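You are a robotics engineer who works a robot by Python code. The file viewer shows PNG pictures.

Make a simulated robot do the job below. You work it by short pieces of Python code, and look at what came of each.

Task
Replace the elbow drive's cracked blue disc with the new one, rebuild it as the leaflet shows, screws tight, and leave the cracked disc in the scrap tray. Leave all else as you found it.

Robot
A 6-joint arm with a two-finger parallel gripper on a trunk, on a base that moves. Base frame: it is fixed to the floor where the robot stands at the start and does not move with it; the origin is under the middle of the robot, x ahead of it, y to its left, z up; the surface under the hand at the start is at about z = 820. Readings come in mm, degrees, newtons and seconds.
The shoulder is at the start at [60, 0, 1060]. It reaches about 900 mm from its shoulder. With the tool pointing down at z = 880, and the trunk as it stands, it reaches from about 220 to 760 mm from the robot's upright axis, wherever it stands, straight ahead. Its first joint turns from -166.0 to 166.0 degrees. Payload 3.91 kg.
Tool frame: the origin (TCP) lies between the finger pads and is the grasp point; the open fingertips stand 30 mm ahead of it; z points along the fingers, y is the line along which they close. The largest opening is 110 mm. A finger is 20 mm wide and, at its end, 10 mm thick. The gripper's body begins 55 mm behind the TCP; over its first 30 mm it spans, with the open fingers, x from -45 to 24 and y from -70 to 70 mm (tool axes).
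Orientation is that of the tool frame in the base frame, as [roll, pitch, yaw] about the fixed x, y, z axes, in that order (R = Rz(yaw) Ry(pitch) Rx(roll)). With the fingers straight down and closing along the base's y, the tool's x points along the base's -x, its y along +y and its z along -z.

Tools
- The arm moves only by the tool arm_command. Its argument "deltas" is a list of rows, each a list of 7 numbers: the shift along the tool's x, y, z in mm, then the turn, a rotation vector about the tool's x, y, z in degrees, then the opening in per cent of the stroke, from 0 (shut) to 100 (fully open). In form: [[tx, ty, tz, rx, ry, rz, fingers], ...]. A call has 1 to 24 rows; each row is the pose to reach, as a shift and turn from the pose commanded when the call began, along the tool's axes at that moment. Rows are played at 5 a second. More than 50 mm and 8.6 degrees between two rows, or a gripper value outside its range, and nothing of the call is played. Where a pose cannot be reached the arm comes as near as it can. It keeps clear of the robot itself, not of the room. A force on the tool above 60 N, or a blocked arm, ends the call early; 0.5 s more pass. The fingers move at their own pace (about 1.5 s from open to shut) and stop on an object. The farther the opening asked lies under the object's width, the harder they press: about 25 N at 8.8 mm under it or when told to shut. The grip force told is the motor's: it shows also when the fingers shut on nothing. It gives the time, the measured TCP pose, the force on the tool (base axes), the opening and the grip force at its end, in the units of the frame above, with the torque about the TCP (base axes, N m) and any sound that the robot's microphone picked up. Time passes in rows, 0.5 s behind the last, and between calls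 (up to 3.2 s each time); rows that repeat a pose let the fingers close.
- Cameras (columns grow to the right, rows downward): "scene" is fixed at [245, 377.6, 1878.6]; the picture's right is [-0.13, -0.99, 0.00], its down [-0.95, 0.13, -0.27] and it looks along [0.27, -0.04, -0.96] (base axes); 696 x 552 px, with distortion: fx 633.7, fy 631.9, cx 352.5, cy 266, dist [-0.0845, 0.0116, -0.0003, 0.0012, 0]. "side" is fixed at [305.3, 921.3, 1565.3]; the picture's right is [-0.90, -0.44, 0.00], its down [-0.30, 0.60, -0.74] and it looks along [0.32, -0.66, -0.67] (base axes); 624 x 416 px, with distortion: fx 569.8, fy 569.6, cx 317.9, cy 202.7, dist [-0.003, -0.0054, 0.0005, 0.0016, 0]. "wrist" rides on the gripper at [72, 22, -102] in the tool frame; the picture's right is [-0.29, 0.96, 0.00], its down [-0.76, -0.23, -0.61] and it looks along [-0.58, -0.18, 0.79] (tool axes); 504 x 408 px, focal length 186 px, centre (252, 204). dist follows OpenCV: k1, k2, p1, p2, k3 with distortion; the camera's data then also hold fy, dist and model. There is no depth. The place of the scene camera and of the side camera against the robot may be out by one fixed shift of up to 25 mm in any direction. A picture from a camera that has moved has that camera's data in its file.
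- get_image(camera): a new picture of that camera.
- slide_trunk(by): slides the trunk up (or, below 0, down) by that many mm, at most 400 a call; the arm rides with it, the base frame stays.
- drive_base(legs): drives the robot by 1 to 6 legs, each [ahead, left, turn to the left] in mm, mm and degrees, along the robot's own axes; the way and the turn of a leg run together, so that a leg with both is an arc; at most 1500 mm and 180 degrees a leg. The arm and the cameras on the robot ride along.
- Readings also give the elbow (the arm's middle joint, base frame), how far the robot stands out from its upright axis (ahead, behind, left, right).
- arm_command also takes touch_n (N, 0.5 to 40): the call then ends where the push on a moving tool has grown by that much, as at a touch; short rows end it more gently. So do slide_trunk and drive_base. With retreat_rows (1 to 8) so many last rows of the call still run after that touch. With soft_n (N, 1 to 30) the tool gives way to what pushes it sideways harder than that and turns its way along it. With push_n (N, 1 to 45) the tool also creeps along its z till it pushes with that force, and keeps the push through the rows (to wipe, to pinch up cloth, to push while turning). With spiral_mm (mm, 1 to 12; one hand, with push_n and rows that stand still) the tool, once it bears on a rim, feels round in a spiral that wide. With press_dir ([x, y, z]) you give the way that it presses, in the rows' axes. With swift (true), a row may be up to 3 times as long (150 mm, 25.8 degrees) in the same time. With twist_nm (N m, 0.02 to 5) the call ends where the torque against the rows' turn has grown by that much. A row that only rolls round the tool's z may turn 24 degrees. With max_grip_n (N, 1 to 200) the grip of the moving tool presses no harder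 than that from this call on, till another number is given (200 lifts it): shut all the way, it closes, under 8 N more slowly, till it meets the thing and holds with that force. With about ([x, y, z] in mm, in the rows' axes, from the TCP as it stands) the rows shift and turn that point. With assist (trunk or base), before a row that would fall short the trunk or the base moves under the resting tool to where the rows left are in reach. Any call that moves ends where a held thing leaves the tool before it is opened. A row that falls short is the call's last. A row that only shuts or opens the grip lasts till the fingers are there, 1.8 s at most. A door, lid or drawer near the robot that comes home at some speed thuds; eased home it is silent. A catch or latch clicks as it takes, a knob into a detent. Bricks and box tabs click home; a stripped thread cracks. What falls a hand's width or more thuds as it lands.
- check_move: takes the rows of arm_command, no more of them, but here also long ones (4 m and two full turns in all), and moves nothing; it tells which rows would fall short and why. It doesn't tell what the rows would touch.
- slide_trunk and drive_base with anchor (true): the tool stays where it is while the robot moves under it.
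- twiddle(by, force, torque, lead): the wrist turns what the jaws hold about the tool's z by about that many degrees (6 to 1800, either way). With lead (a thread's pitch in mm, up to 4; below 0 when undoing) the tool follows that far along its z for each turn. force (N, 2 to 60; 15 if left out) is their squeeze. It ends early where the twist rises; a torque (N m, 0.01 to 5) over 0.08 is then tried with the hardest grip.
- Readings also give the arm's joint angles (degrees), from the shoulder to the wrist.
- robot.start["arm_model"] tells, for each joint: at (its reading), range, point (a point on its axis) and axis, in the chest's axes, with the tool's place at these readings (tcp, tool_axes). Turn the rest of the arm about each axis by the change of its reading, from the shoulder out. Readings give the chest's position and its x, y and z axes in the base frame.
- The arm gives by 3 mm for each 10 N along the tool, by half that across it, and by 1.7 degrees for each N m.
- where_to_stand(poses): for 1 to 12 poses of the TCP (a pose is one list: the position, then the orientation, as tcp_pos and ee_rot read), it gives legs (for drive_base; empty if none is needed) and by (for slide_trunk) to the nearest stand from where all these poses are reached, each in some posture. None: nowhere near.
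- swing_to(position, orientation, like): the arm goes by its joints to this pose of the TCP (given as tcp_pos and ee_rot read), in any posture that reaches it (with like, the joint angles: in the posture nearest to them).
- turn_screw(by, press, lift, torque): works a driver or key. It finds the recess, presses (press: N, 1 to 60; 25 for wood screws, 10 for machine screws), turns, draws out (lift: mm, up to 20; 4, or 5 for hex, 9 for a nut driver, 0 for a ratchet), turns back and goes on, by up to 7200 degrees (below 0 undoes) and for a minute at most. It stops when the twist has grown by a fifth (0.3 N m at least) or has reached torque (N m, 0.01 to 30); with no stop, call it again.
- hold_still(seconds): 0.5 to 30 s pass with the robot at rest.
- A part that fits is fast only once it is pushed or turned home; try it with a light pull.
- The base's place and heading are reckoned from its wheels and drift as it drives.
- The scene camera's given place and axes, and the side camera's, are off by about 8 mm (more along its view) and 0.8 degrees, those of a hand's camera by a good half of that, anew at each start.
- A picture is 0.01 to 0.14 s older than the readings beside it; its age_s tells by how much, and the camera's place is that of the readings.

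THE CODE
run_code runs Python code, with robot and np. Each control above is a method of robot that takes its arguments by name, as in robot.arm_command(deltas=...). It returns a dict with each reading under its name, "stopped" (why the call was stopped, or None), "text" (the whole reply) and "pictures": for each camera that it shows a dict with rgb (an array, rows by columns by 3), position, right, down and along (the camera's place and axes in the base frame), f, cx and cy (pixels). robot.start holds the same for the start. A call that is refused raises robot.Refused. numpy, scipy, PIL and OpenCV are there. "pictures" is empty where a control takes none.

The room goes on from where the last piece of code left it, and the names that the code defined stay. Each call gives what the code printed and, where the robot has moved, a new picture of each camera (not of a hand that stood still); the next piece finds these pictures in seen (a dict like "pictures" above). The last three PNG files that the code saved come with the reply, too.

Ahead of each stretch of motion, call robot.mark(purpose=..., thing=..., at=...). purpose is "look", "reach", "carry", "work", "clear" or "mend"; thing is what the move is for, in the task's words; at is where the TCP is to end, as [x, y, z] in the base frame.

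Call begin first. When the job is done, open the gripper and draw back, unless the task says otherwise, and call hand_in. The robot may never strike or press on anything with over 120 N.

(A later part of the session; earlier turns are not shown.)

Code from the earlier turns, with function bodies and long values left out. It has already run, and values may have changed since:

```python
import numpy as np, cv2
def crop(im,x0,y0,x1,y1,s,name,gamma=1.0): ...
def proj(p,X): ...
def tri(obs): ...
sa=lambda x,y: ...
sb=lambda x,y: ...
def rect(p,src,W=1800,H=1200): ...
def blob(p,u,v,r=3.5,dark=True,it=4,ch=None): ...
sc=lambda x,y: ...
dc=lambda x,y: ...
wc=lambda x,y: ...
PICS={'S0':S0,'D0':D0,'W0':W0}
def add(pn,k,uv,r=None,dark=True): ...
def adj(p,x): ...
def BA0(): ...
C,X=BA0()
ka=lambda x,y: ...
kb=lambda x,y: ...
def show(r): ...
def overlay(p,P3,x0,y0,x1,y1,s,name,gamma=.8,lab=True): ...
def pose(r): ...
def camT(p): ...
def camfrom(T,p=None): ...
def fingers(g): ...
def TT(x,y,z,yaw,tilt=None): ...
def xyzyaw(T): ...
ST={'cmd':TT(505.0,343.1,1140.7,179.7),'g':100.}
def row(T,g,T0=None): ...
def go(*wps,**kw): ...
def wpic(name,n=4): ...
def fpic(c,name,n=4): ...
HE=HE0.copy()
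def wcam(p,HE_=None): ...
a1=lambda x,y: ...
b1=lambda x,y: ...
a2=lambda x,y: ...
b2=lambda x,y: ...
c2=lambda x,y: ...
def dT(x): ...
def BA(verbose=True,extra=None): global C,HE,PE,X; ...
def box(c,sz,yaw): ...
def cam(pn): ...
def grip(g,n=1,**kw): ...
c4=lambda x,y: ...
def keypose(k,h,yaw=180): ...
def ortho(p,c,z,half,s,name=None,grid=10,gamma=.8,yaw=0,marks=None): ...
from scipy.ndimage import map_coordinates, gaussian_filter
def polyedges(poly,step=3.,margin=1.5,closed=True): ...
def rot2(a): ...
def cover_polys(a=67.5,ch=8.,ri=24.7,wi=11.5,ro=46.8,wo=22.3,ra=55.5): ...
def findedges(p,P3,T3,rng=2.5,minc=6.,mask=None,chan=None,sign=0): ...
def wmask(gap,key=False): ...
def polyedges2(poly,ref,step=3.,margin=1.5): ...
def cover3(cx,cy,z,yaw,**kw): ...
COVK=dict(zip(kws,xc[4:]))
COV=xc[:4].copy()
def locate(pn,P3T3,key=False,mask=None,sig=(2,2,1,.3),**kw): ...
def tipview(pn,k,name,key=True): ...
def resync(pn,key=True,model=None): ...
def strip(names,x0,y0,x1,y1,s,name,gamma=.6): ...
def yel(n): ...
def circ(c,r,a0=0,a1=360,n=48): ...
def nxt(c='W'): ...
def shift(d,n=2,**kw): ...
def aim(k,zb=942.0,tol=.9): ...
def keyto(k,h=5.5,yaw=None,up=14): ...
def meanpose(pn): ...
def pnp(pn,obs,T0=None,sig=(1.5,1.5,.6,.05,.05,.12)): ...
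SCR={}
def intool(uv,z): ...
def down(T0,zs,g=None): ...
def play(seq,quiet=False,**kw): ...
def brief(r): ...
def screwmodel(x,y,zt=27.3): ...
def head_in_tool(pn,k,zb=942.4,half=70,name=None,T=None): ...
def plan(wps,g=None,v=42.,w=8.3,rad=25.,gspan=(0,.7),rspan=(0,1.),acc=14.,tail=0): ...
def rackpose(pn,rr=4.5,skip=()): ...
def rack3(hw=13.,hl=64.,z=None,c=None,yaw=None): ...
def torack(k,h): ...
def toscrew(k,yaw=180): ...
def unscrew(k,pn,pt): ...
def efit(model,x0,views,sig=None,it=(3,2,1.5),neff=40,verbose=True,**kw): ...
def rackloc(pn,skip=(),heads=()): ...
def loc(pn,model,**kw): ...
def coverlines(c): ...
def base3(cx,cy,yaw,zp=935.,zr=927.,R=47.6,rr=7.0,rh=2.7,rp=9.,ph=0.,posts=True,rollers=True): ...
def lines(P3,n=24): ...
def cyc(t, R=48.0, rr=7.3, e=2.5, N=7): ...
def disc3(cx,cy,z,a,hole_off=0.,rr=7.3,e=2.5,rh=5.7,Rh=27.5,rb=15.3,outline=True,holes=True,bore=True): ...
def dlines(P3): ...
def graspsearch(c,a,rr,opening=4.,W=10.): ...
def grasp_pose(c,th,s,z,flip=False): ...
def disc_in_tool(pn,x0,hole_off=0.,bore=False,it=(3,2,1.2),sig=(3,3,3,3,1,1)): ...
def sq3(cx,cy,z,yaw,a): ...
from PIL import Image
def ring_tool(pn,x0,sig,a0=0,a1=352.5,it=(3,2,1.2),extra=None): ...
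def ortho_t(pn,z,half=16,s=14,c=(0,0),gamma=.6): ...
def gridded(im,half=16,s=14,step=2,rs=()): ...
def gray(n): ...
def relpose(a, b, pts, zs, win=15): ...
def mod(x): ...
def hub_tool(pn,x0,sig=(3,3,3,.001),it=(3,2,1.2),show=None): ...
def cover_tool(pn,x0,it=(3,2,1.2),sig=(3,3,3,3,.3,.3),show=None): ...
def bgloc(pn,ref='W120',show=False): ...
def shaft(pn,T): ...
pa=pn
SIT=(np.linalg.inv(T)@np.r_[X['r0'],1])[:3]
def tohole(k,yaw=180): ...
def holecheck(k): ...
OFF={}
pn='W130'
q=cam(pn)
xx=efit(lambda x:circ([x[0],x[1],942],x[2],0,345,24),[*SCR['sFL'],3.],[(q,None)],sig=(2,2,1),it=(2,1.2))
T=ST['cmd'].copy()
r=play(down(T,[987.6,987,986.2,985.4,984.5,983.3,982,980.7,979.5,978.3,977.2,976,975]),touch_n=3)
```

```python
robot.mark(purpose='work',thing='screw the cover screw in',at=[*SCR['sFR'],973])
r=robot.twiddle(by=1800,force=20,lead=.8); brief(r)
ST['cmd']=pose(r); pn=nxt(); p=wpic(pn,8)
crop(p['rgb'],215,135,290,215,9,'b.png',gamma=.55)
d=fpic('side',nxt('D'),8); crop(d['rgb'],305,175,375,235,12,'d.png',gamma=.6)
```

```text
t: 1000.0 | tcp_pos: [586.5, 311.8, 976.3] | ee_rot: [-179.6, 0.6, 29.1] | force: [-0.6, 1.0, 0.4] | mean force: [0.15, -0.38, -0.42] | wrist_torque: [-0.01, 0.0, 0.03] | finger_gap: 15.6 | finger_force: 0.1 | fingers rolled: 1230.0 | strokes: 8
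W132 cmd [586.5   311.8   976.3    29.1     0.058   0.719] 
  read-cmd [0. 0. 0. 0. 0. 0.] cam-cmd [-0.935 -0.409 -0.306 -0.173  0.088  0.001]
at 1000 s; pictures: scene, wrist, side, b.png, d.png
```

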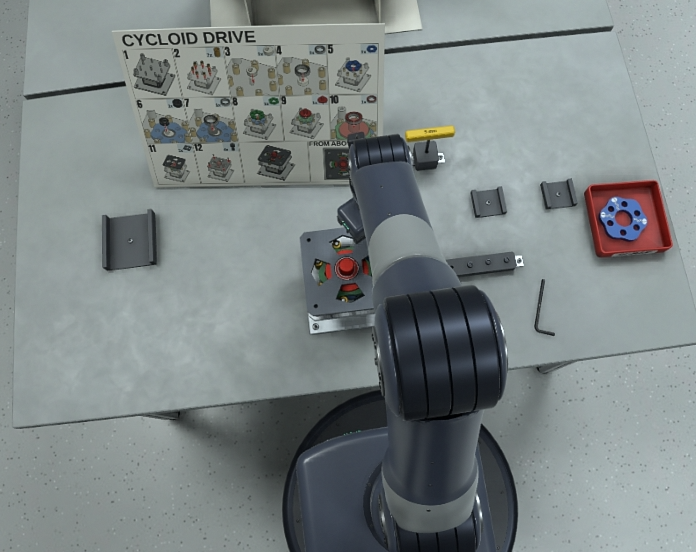

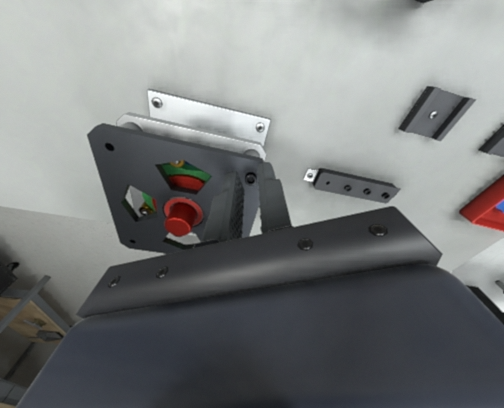

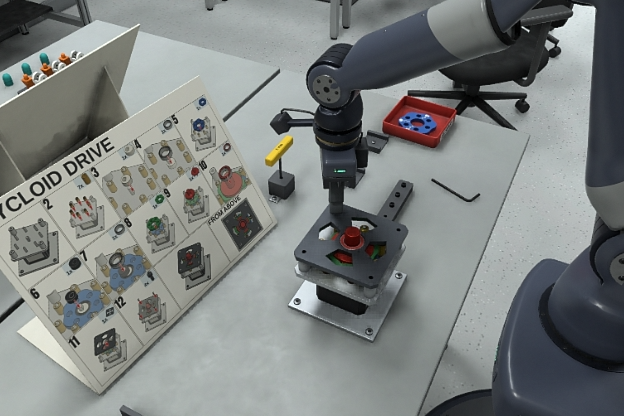

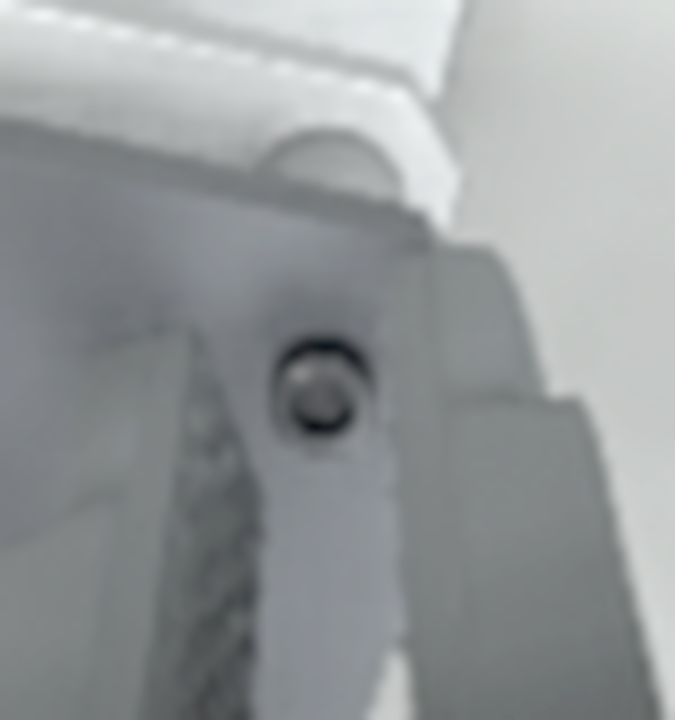

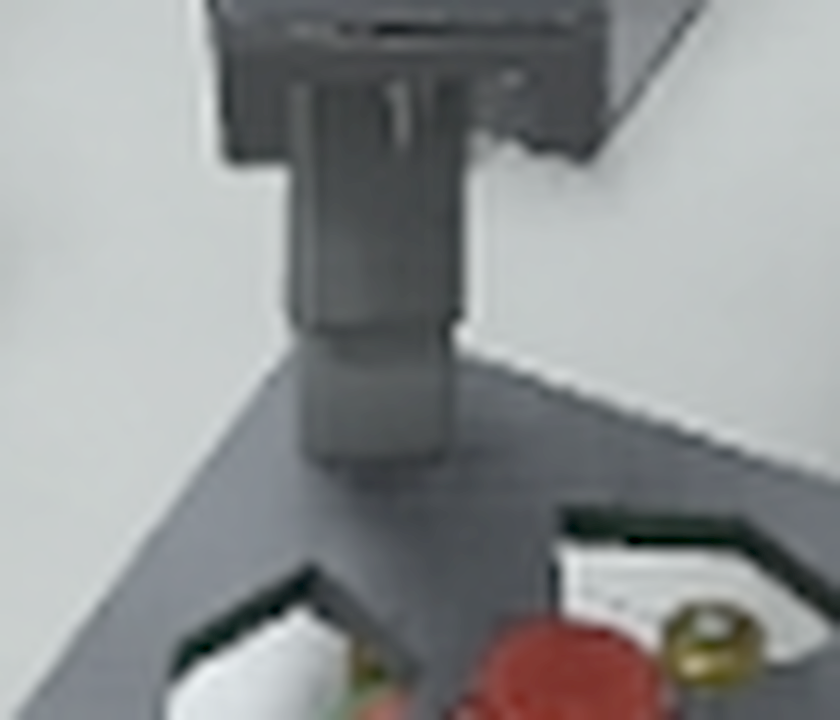

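```python
def headz(pn,k,name='a.png',it=(4,3,2,1.5,1),z0=None,xy=None):
    T=loc(pn,cover3(*COV,**COVK),it=it); q=cam(pn); p=PICS[pn]
    c0=SCR[k] if xy is None else xy; d=q['position'][:2]-c0; a=np.degrees(np.arctan2(d[1],d[0])); g=p['rgb'].astype(float).mean(2); best=None
    for zb in np.arange(940,950,.1):
        c=[*c0,zb]; i_=proj(q,circ(c,3.5,a-60,a+60,15)[0]); o_=proj(q,circ(c,5.0,a-60,a+60,15)[0])
        s_=(map_coordinates(g,o_.T[::-1],order=1)-map_coordinates(g,i_.T[::-1],order=1)).mean()
        if best is None or s_>best[0]: best=(s_,zb)
    zb=best[1]; print(k,'head underside z',round(zb,1),'in tool',(np.linalg.inv(T)@np.r_[c0,zb,1])[:3])
    uv=proj(q,[*c0,zb+2])[0].round().astype(int)
    overlay(q,{'b':circ([*c0,zb],4.25,0,360,41)[0],'t':circ([*c0,zb+5],4.25,0,360,41)[0]},uv[0]-18,uv[1]-18,uv[0]+18,uv[1]+18,16,name,.5)
    return zb,T
zb,T=headz('W132','sFR')
zb,T=headz('W21','sFR',name='b.png')
```

```text
efit n [167] med px [0.12]
  located W132 offset [-0.825 -1.014 -0.437  0.114]
  actual [585.207 310.581 975.71   29.227   0.099   0.72 ] minus cmd [-1.293 -1.219 -0.59   0.127  0.041  0.001]
sFR head underside z 943.0 in tool [-0.027  0.625 32.708]
  efit n [47] med px [0.07]
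  located W21 offset [-2.893  1.945 -0.404 -0.243]
  actual [583.46  312.127 975.512 330.886  -0.454   0.046] minus cmd [-2.893  1.945 -0.404 -0.243  0.     0.002]
sFR head underside z 949.3 in tool [ 2.328  0.809 26.226]
at 1000 s; pictures: a.png, b.png
```

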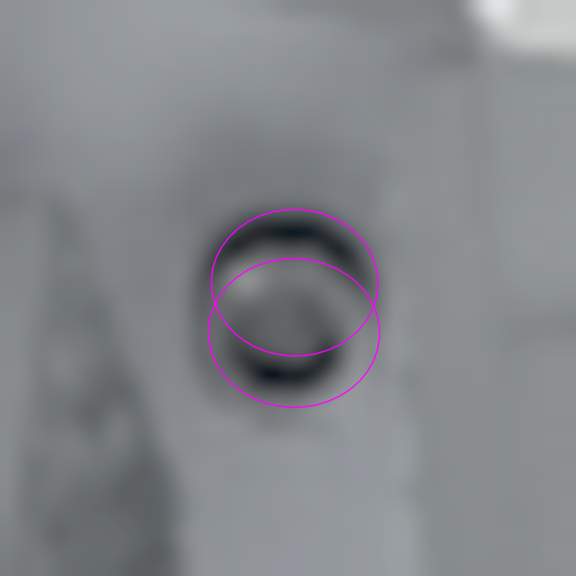

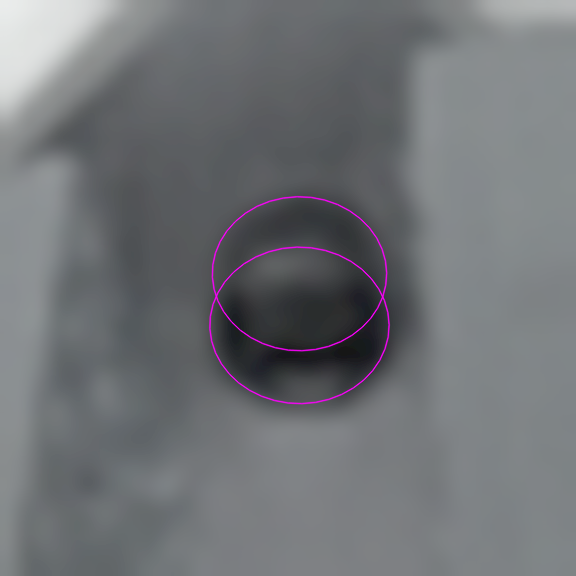

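```python
r=robot.twiddle(by=1000,force=20,lead=.8); brief(r)
ST['cmd']=pose(r); pn=nxt(); p=wpic(pn,8)
zb,T=headz(pn,'sFR')
```

```text
t: 1059.4 | tcp_pos: [586.4, 310.5, 976.9] | ee_rot: [-179.4, 0.4, 28.7] | force: [-0.7, -0.3, -0.7] | mean force: [0.09, 0.08, 0.2] | wrist_torque: [0.03, -0.01, 0.03] | finger_gap: 15.7 | finger_force: 0.0 | fingers rolled: 900.0 | strokes: 8
W134 cmd [586.4   310.5   976.9    28.7     0.334   0.639] 
  read-cmd [0. 0. 0. 0. 0. 0.] cam-cmd [-0.042 -0.129  0.33  -0.212  0.046  0.075]
  efit n [173] med px [0.1]
  located W134 offset [-0.494  0.264  0.018  0.036]
  actual [585.885 310.699 977.084  28.73    0.355   0.677] minus cmd [-0.515  0.199  0.184  0.03   0.021  0.038]
sFR head underside z 941.6 in tool [-0.743  0.551 35.486]
at 1059 s; pictures: scene, wrist, side, a.png
```

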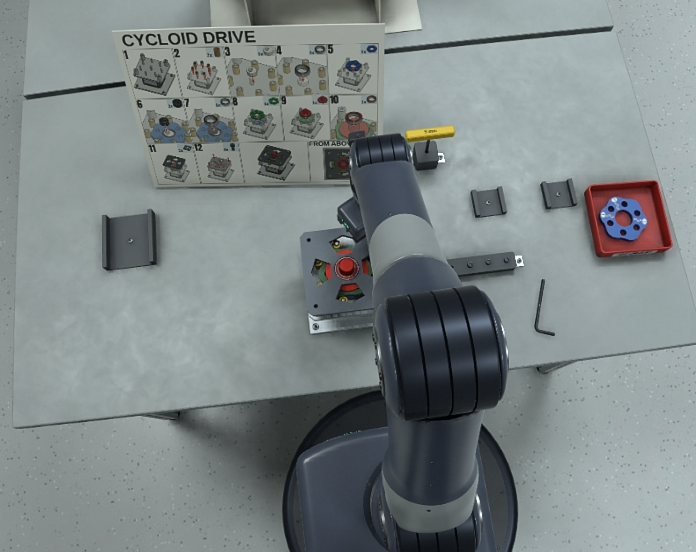

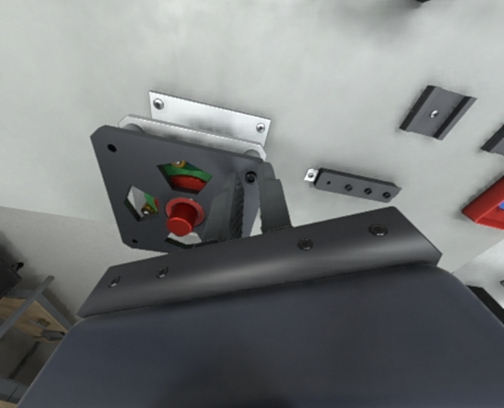

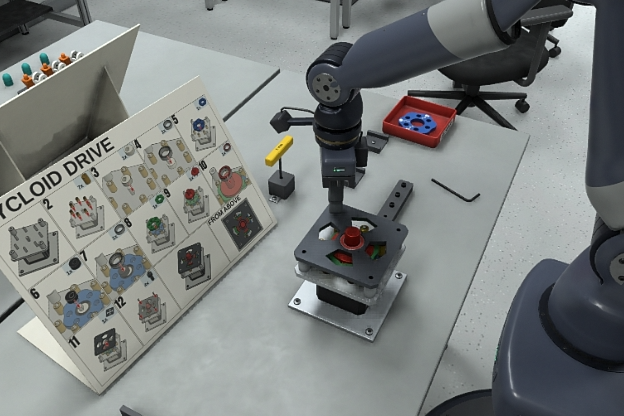

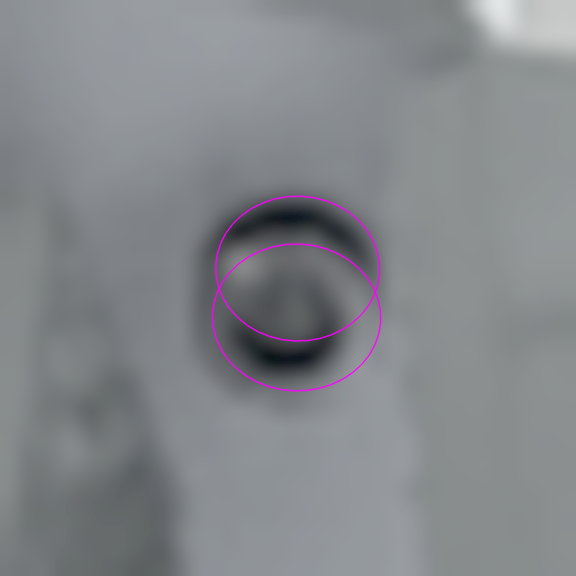

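```python
def toheads(h,left,frm):
    robot.mark(purpose="reach", thing="next cover screw in the rack", at=[*X[h][:2],866.5])
    c=ST['cmd']; zc=1002 if frm in('sNR','sFR') else 1012
    Tr=TT(*(X[h][:2]+[0,-.4]),884,180); ST['g']=15.
    seq=plan([TT(c[0,3],c[1,3],zc,0),TT(c[0,3]*.5+X[h][0]*.5,240,zc,0),TT(*X[h][:2],940,0),Tr],rad=16,acc=9,g=19,gspan=(.1,.5),rspan=(.02,.995))
    seq+=down(Tr,[879,876,875],g=19)
    r=play(seq)
    pn=nxt(); p=wpic(pn,8)
    T=rackloc(pn,heads=left); pt=(np.linalg.inv(T)@np.r_[X[h],1])[:3]; pt2=head_in_tool(pn,h,zb=835.5,name='a.png',T=T); print('rack hole in tool',pt,xyzyaw(T))
    return pt,pt2,T
ST['cmd']=PICS['W134']['T'].copy()
pt,pt2,T=toheads('r2',('r1','r2','r3'),'sFR')
```

```text
t: 1064.6 | tcp_pos: [538.6, 118.9, 877.5] | ee_rot: [-179.8, 0.1, 179.9] | force: [-0.4, 0.4, 1.6] | wrist_torque: [0.01, 0.01, 0.0] | finger_gap: 20.5 | finger_force: 0.1
t: 1065.3 | tcp_pos: [539.7, 119.4, 873.6] | ee_rot: [-179.8, 0.1, 179.9] | force: [0.0, -0.2, 0.6] | wrist_torque: [-0.03, -0.01, 0.02] | finger_gap: 20.5 | finger_force: 0.1
W135 cmd [538.815 119.011 875.    180.      0.     -0.   ] 
  read-cmd [ 0.885  0.389 -1.4   -0.1   -0.2   -0.1  ] cam-cmd [-1.405 -1.004  0.056 -0.298 -0.067 -0.183]
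  efit n [148] med px [0.2]
  located W135 offset [ 2.011  0.724 -0.591  0.086]
  efit n [21] med px [0.18]
W135 r2 head in tool [ 1.596  0.557 35.956] z used 873.96
rack hole in tool [ 1.846  0.072 38.456] [540.566 119.428 873.961 179.986  -0.133  -0.142]
at 1065 s; pictures: scene, wrist, side, a.png
```

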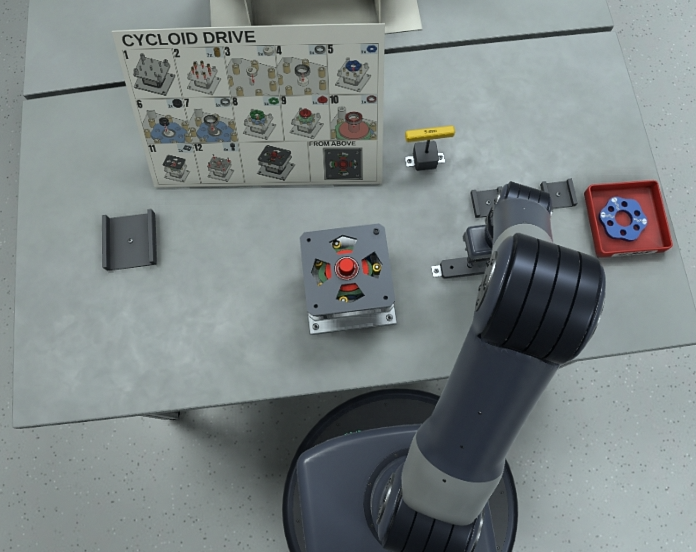

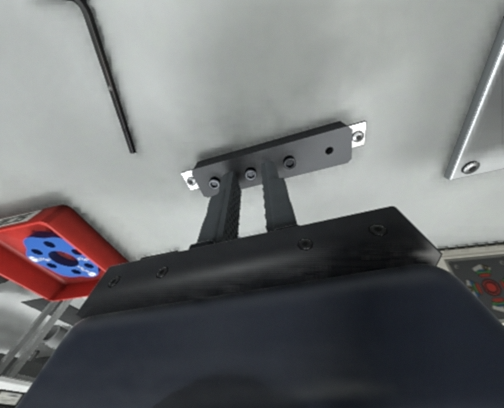

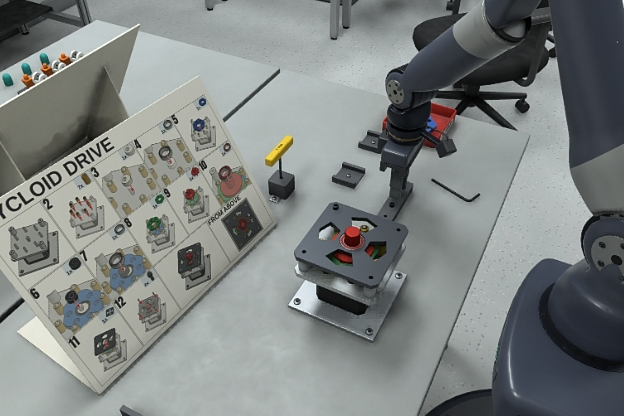

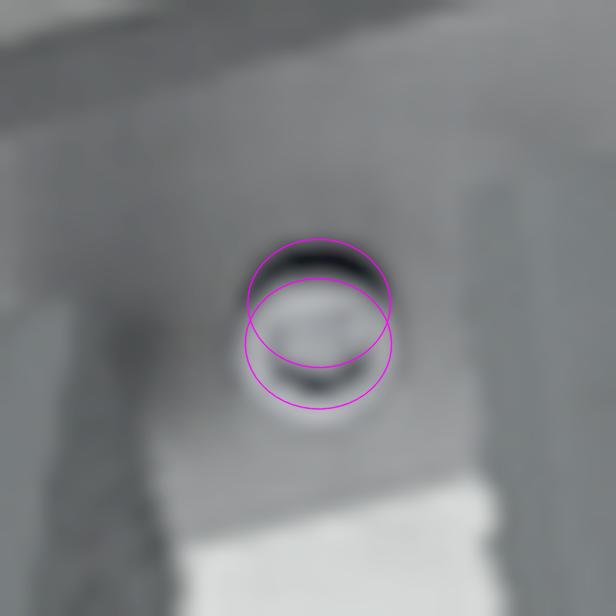

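```python
def takescrew(h,left,pt,T,gain=.75):
    global SIT
    Tg=ST['cmd'].copy(); Tg[:3,3]+=Tg[:3,:2]@(pt[:2]-[.1,.2])*gain; zc=866.5-(T[2,3]-ST['cmd'][2,3])
    r=play(down(Tg,[zc+4.5,zc+1.5,zc]),quiet=True); print(r['tcp_pos'],r['force'])
    r=grip(0)
    pn=nxt(); p=wpic(pn,8); T=rackloc(pn,skip=(h,),heads=[k for k in left if k!=h]); SIT=(np.linalg.inv(T)@np.r_[X[h],1])[:3]; print(xyzyaw(T),'SIT',SIT)
    strip([pn,'W129'],225,145,280,205,8,'w.png',gamma=.55)
    return r
r=takescrew('r2',('r1','r2','r3'),(pt+pt2)/2,T)
if 8<r['finger_gap']<9 and abs(SIT[0])<1.5:
    SIT[1]=.3
    e,tip=tohole('sNL')
```

```text
[539.5, 120.0, 866.5] [-1.0, -0.2, 0.6]
t: 1066.9 | tcp_pos: [539.2, 120.1, 867.0] | ee_rot: [-179.8, 0.0, 179.9] | force: [-1.0, -0.7, 0.7] | mean force: [-0.14, -0.08, 0.44] | wrist_torque: [0.04, 0.05, 0.01] | finger_gap: 8.7 | finger_force: 25.3
W136 cmd [537.599 119.097 867.539 180.      0.     -0.   ] 
  read-cmd [ 1.601  1.003 -0.539 -0.1   -0.2    0.   ] cam-cmd [ 2.457 -0.192 -0.661 -0.252 -0.101 -0.03 ]
  efit n [127] med px [0.17]
  located W136 offset [ 0.096 -0.063 -0.965  0.067]
[539.724 119.439 866.173 179.991  -0.15   -0.015] SIT [ 0.917  0.052 30.673]
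t: 1070.7 | tcp_pos: [481.3, 420.2, 988.2] | ee_rot: [-179.8, 0.1, 179.9] | force: [0.4, -0.7, -1.0] | wrist_torque: [-0.03, 0.03, -0.01] | finger_gap: 8.7 | finger_force: 25.3
W137 cmd [480.423 419.133 988.    180.      0.     -0.   ] 
  read-cmd [ 0.877  1.067  0.2   -0.1   -0.2   -0.1  ] cam-cmd [-0.739 -0.156  0.472 -0.107 -0.106 -0.183]
  efit n [126] med px [0.11]
  located W137 offset [ 0.562 -1.022  0.164  0.008]
  actual [481.054 418.566 988.5   180.004  -0.153  -0.142] minus cmd [ 0.631 -0.566  0.5    0.004 -0.153 -0.142]
tip [480.242 418.753 945.825] hole minus tip [-0.737  0.68 ]
at 1071 s; pictures: scene, wrist, side, w.png, a.png, b.png
```

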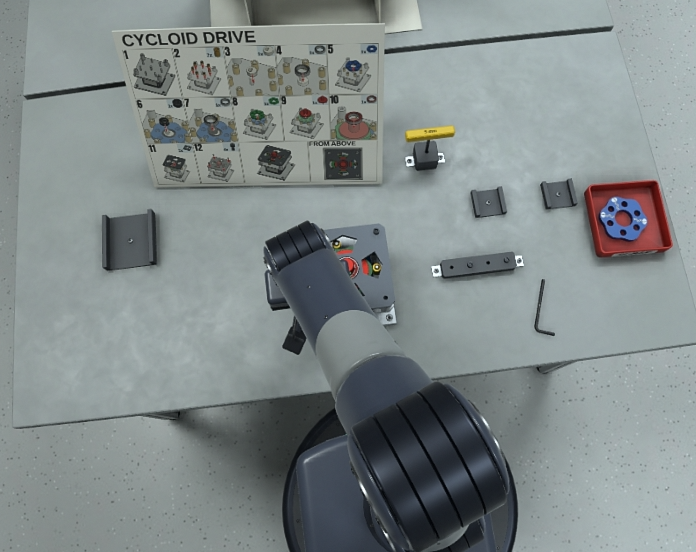

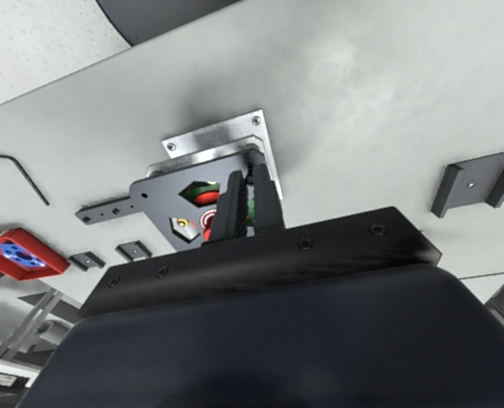

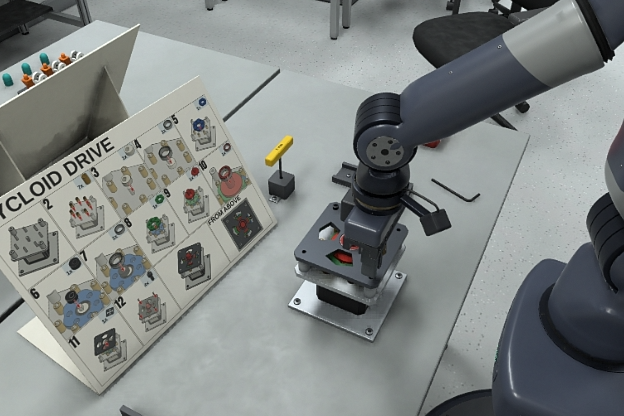

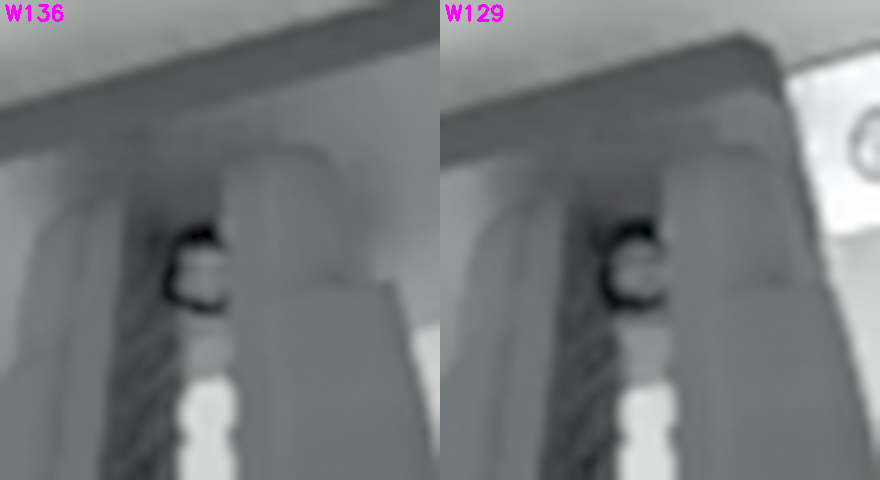

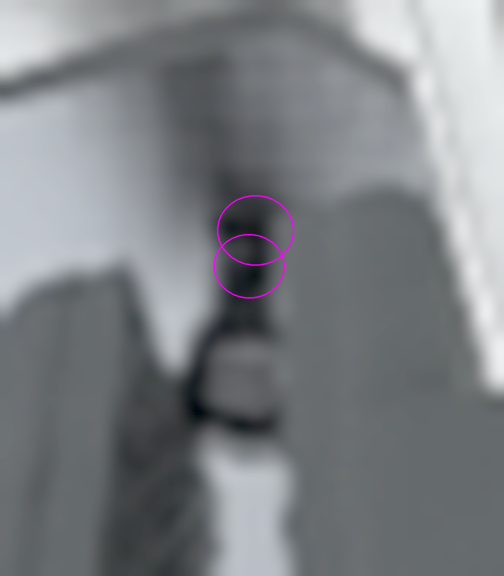

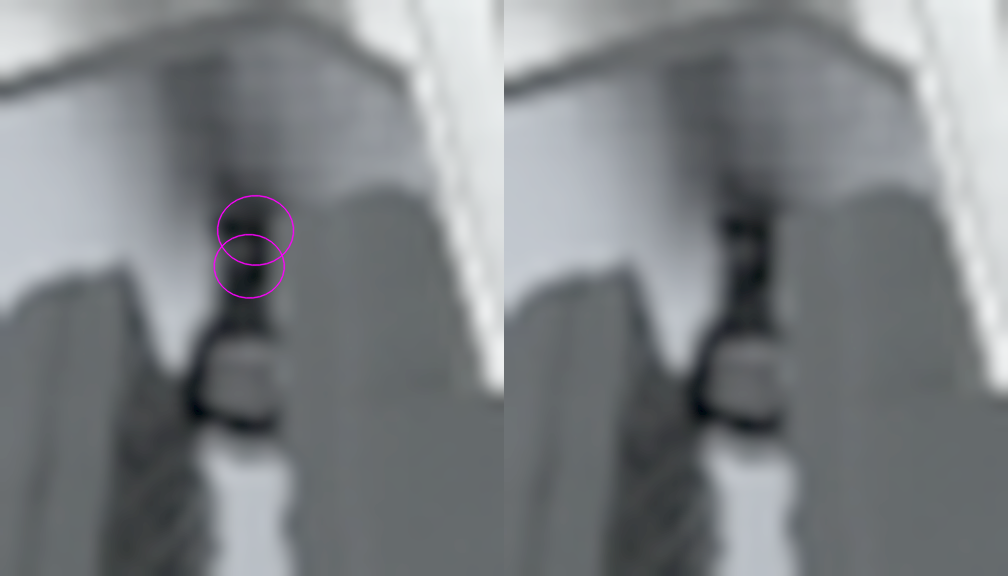

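```python
def headring(pn,zt=25.9):
    # dark rim of the gripped head: correlate a ring of r=4 at the head's top
    p=PICS[pn]; hc=camfrom(HE,p); g=p['rgb'].astype(float).mean(2); best=None
    for dx in np.arange(-3,3.01,.05):
        c=[dx,.3,zt]
        f=lambda r_,a0,a1: map_coordinates(g,proj(hc,circ(c,r_,a0,a1,11)[0]).T[::-1],order=3).mean()
        s_=f(2.4,140,220)+f(5.8,140,220)*.3-1.3*f(4.1,140,220)
        if best is None or s_>best[0]: best=(s_,dx)
    return round(best[1],2)
for n in('W129','W130','W131','W136','W137'): print(n,headring(n))
Image.fromarray(np.hstack([gridded(ortho_t(n,25.9,half=12,s=14,gamma=.5),half=12,s=14,rs=[4.25]) for n in('W129','W130','W136','W137')])).save('w.png')
```

```text
W129 2.55
W130 2.4
W131 2.1
W136 2.05
W137 2.0
at 1071 s; pictures: w.png
```

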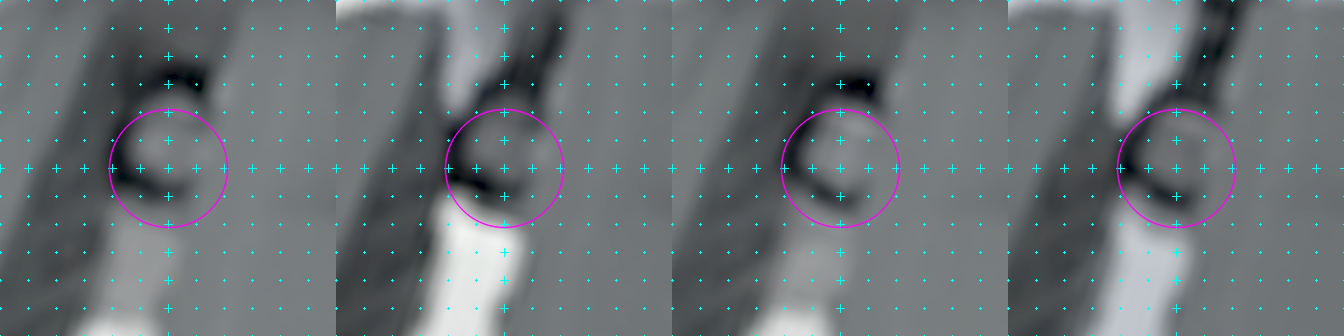

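```python
SIT[0]=.1
T=ST['cmd'].copy(); T[0,3]-=1.2; T[1,3]+=.55
r=play(down(T,[987.5,986.8,986,985.2,984.3,983.2,982,980.7,979.5,978.3,977.2,976,975]),touch_n=3)
e,tip=holecheck('sNL')
```

```text
t: 1073.4 | tcp_pos: [479.3, 420.3, 978.6] | ee_rot: [-179.8, 0.1, 179.9] | force: [0.5, -0.1, -0.6] | wrist_torque: [0.02, -0.03, 0.01] | finger_gap: 8.7 | finger_force: 24.8 | stopped in row 11: the force on the tool changed by as much as was asked; the commanded pose now lies on the row's line, as far along as the tool got
W138 cmd [479.223 419.683 978.6   180.      0.     -0.   ] 
  read-cmd [ 0.077  0.617  0.    -0.1   -0.2   -0.1  ] cam-cmd [ 0.241  0.53   0.338 -0.245 -0.213 -0.202]
  efit n [110] med px [0.14]
  located W138 offset [ 0.375 -0.52  -0.352  0.024]
  actual [479.757 419.736 978.416 179.951  -0.206  -0.151] minus cmd [ 0.534  0.053 -0.184 -0.049 -0.206 -0.151]
tip [479.77  419.883 935.743] hole minus tip [-0.265 -0.45 ]
at 1073 s; pictures: scene, wrist, side, a.png, b.png
```

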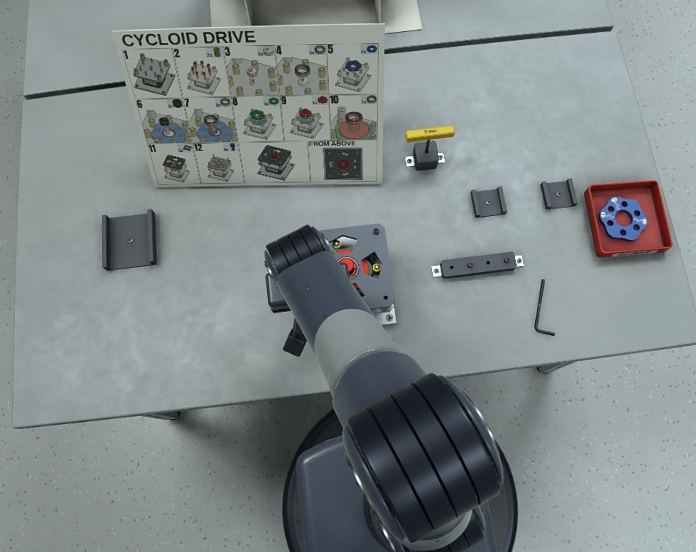

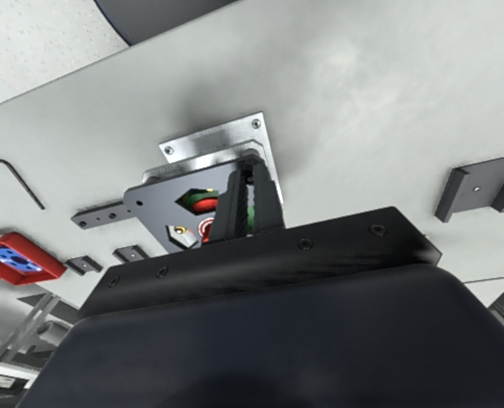

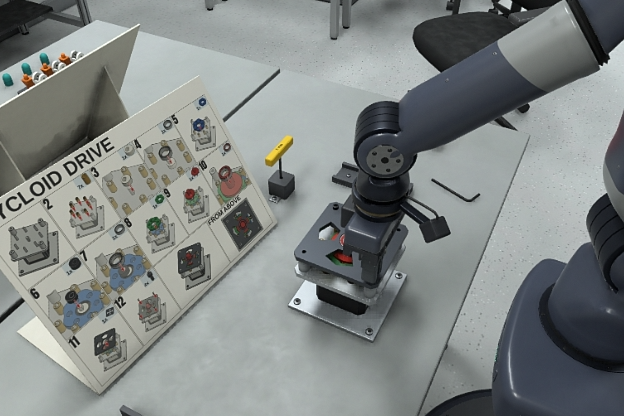

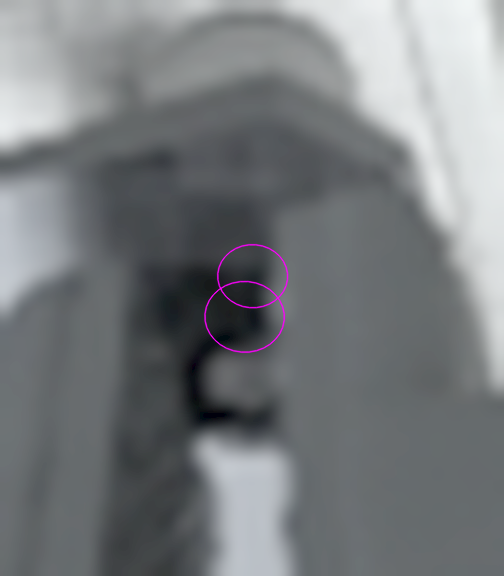

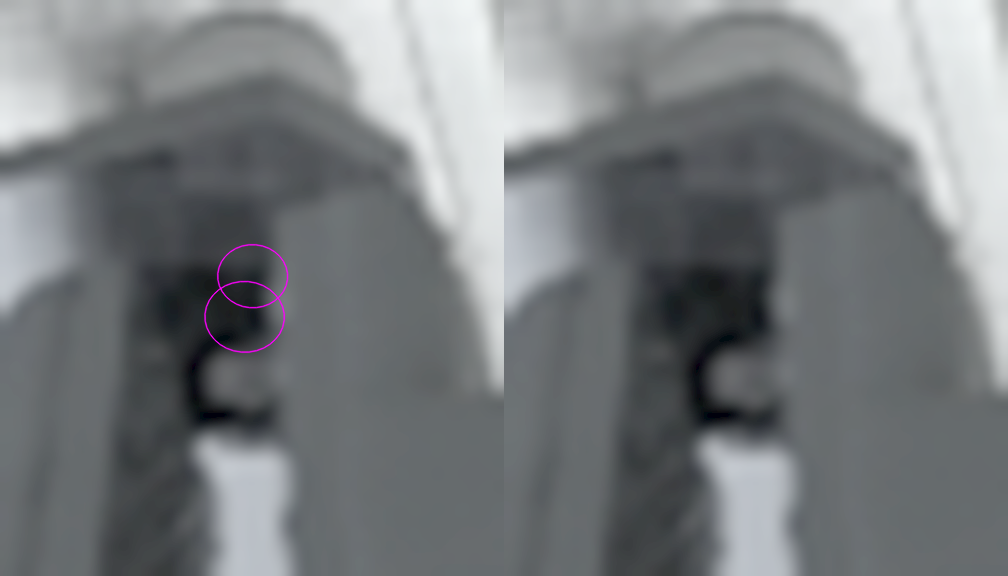

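```python
robot.mark(purpose='work',thing='screw the cover screw in',at=[*SCR['sNL'],974])
r=robot.twiddle(by=1500,force=20,lead=.85); brief(r)
ST['cmd']=pose(r); pn=nxt(); p=wpic(pn,8)
zb,T=headz(pn,'sNL')
```

```text
t: 1134.8 | tcp_pos: [478.6, 421.8, 975.9] | ee_rot: [-179.3, -0.3, 48.8] | force: [0.9, 0.7, 0.3] | mean force: [-0.48, -0.47, -0.26] | wrist_torque: [-0.01, 0.01, -0.03] | finger_gap: 15.7 | finger_force: 0.0 | fingers rolled: 1210.0 | strokes: 8
W139 cmd [478.6   421.8   975.9    48.8     0.687   0.329] 
  read-cmd [0. 0. 0. 0. 0. 0.] cam-cmd [-0.466 -0.243  0.496 -0.139 -0.133  0.004]
  efit n [226] med px [0.11]
  located W139 offset [ 0.108 -2.031  0.906  0.065]
  actual [478.475 419.647 977.054  48.895   0.619   0.333] minus cmd [-0.125 -2.153  1.154  0.095 -0.068  0.003]
sNL head underside z 943.4 in tool [ 0.37   1.304 33.643]
at 1135 s; pictures: scene, wrist, side, a.png
```

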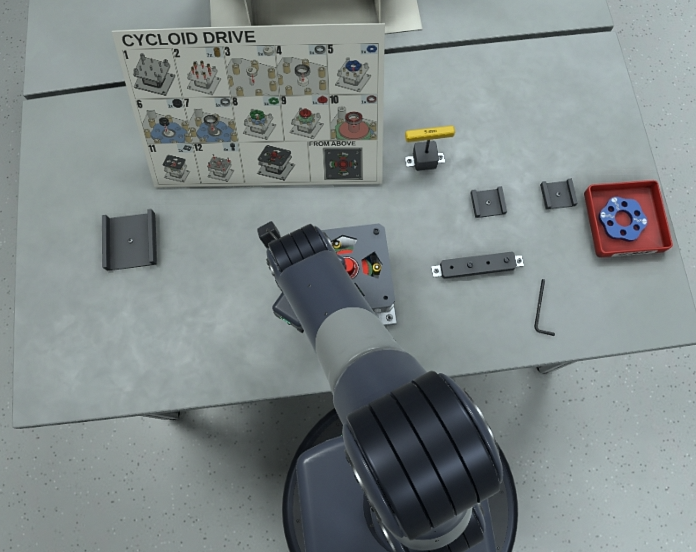

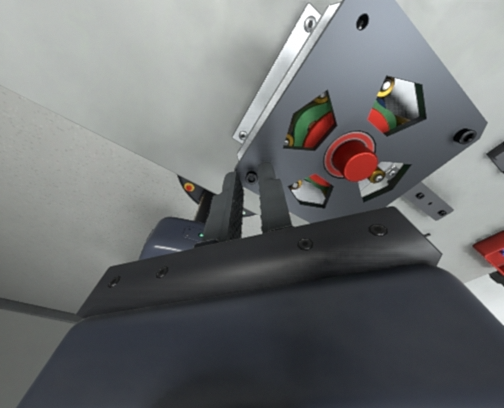

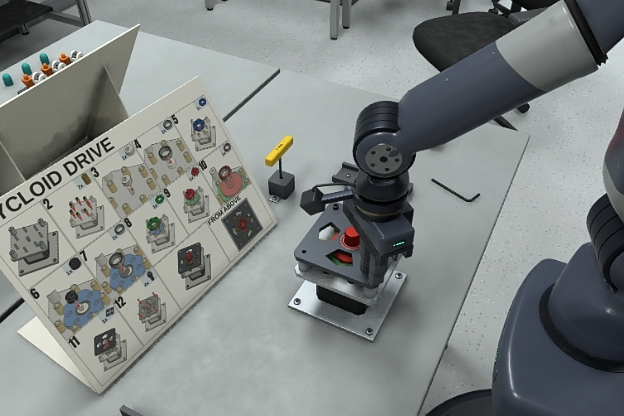

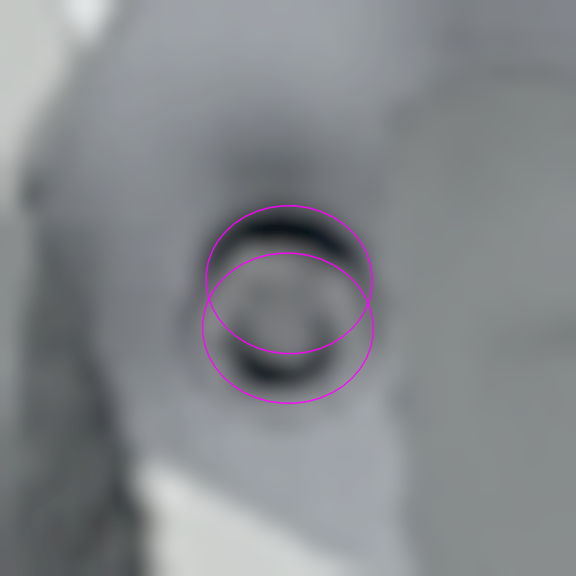

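```python
ST['cmd']=PICS['W139']['T'].copy(); ST['cmd'][:3,3]=(ST['cmd'][:3,3]*2+meanpose('W139')[:3,3])/3
pt,pt2,T=toheads('r3',('r1','r3'),'sNL')
```

```text
t: 1139.7 | tcp_pos: [540.6, 85.6, 875.6] | ee_rot: [180.0, -0.4, 179.8] | force: [0.0, 0.1, -1.0] | wrist_torque: [-0.02, -0.01, -0.02] | finger_gap: 21.1 | finger_force: 0.0
W140 cmd [538.428  87.093 875.    180.      0.     -0.   ] 
  read-cmd [ 2.172 -1.493  0.6   -0.2    0.001  0.4  ] cam-cmd [ 1.403 -2.197  1.688 -0.201 -0.085  0.276]
  efit n [179] med px [0.2]
  located W140 offset [ 1.067  0.87  -0.33   0.091]
  efit n [21] med px [0.12]
W140 r3 head in tool [ 2.594  1.464 37.448] z used 875.43
rack hole in tool [ 2.619  1.405 39.942] [541.282  86.118 875.433 179.99   -0.043   0.338]
at 1140 s; pictures: scene, wrist, side, a.png
```

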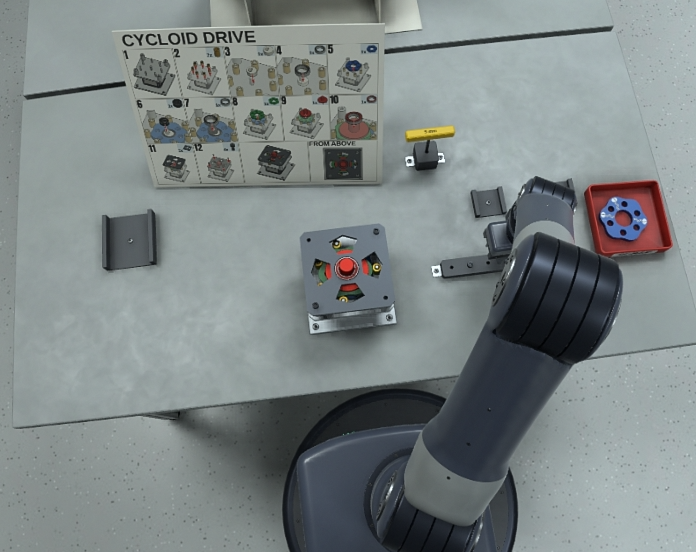

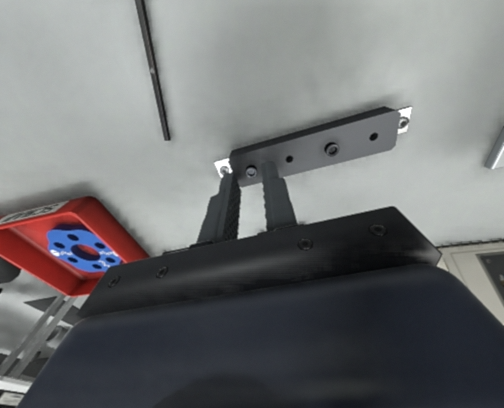

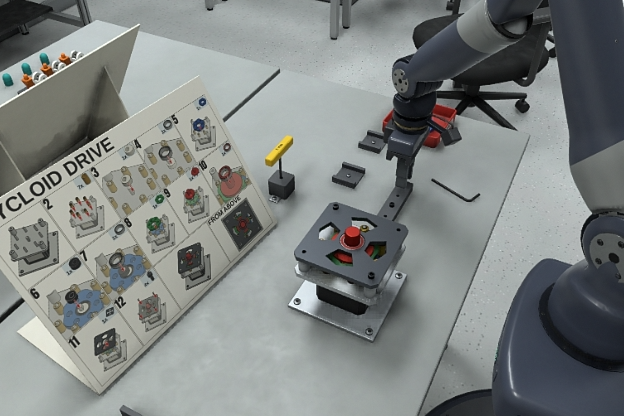

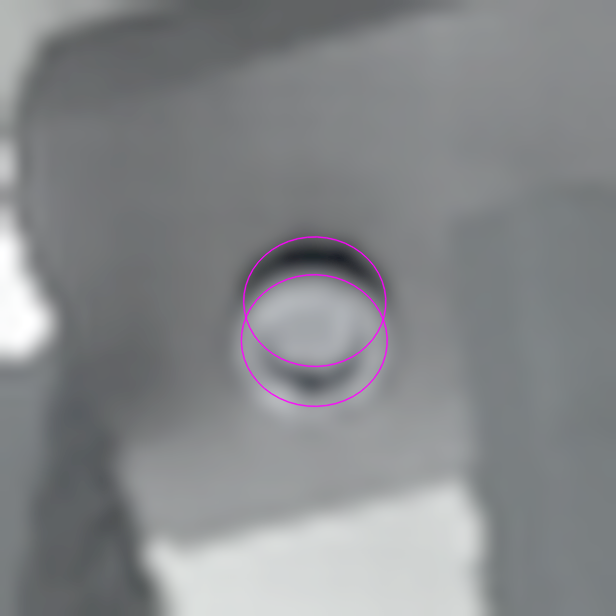

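```python
ST['cmd0']=ST['cmd'].copy()
r=takescrew('r3',('r1','r3'),(pt+pt2)/2-[.3,0,0],T,gain=.8)
pn=list(PICS)[-1]; print(pn,headring(pn))
Image.fromarray(np.hstack([gridded(ortho_t(n,25.9,half=12,s=14,gamma=.5),half=12,s=14,rs=[4.25]) for n in('W129','W136',pn)])).save('w.png')
```

```text
[539.3, 86.2, 868.2] [0.7, -0.9, -0.2]
t: 1141.3 | tcp_pos: [539.4, 86.4, 868.1] | ee_rot: [180.0, -0.4, 179.8] | force: [-0.5, -0.9, 0.3] | mean force: [-0.18, 0.17, 0.29] | wrist_torque: [-0.02, -0.01, -0.01] | finger_gap: 8.1 | finger_force: 24.7
W141 cmd [536.663  88.081 866.067 180.      0.     -0.   ] 
  read-cmd [ 2.737 -1.681  2.033 -0.2    0.001  0.4  ] cam-cmd [ 0.554 -2.298  0.884 -0.178 -0.109  0.233]
  efit n [141] med px [0.22]
  located W141 offset [ 1.546  0.454 -0.74   0.105]
[539.854  86.546 866.299 180.016  -0.055   0.316] SIT [ 1.256  0.977 30.8  ]
W141 2.85
at 1141 s; pictures: scene, wrist, side, w.png
```

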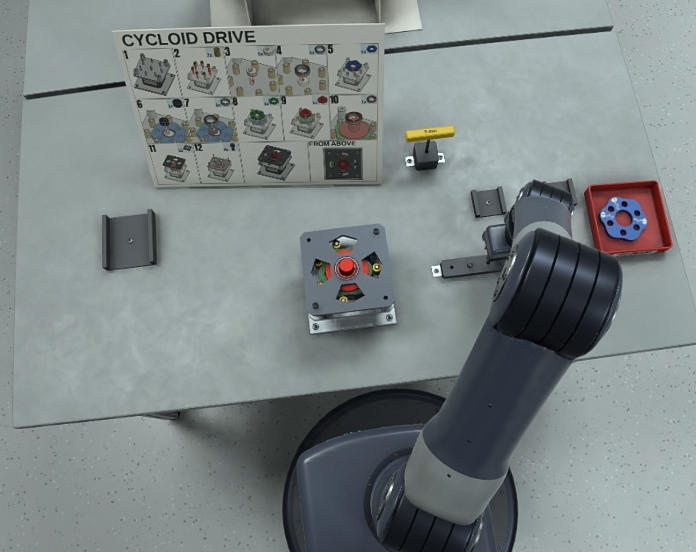

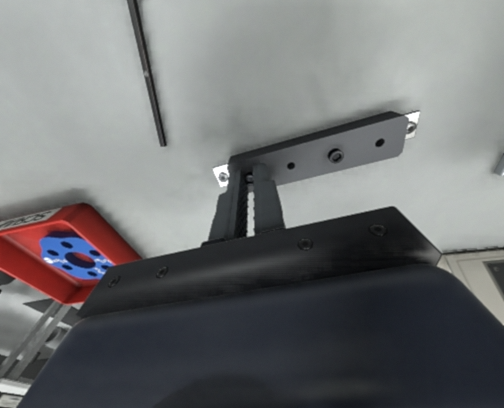

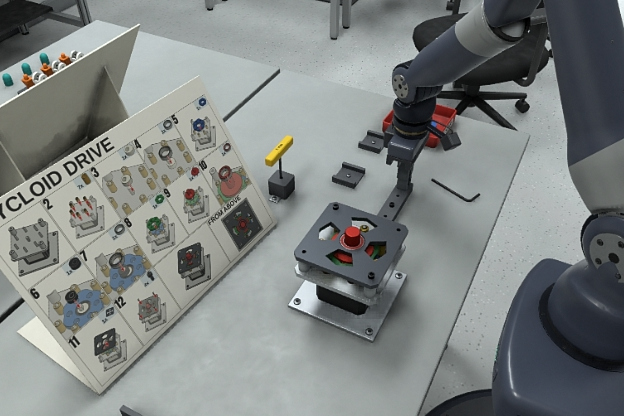

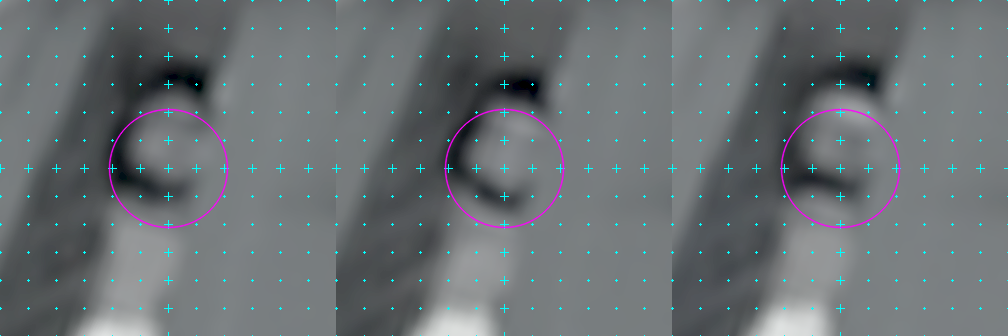

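```python
Tm=meanpose('W141'); Tm[:3,3]=[539.6,86.45,866.7]; ST['cmd']=Tm
SIT=np.array([.55,.3,30.9])
e,tip=tohole('sFL')
```

```text
t: 1145.4 | tcp_pos: [584.6, 419.2, 988.1] | ee_rot: [-179.9, 0.2, -179.8] | force: [0.7, -0.2, -0.4] | wrist_torque: [0.01, 0.02, -0.01] | finger_gap: 8.1 | finger_force: 24.6
W142 cmd [587.519 417.243 988.    180.      0.     -0.   ] 
  read-cmd [-2.919  1.957  0.1    0.2   -0.099 -0.2  ] cam-cmd [-3.274  1.053 -0.162  0.181 -0.074 -0.324]
  efit n [280] med px [0.18]
  located W142 offset [ 0.067 -0.48   0.175  0.063]
  actual [584.489 418.268 988.144 180.354  -0.086  -0.263] minus cmd [-3.03   1.026  0.144  0.354 -0.086 -0.263]
tip [584.134 418.501 945.241] hole minus tip [ 2.835 -0.958]
at 1145 s; pictures: scene, wrist, side, a.png, b.png
```

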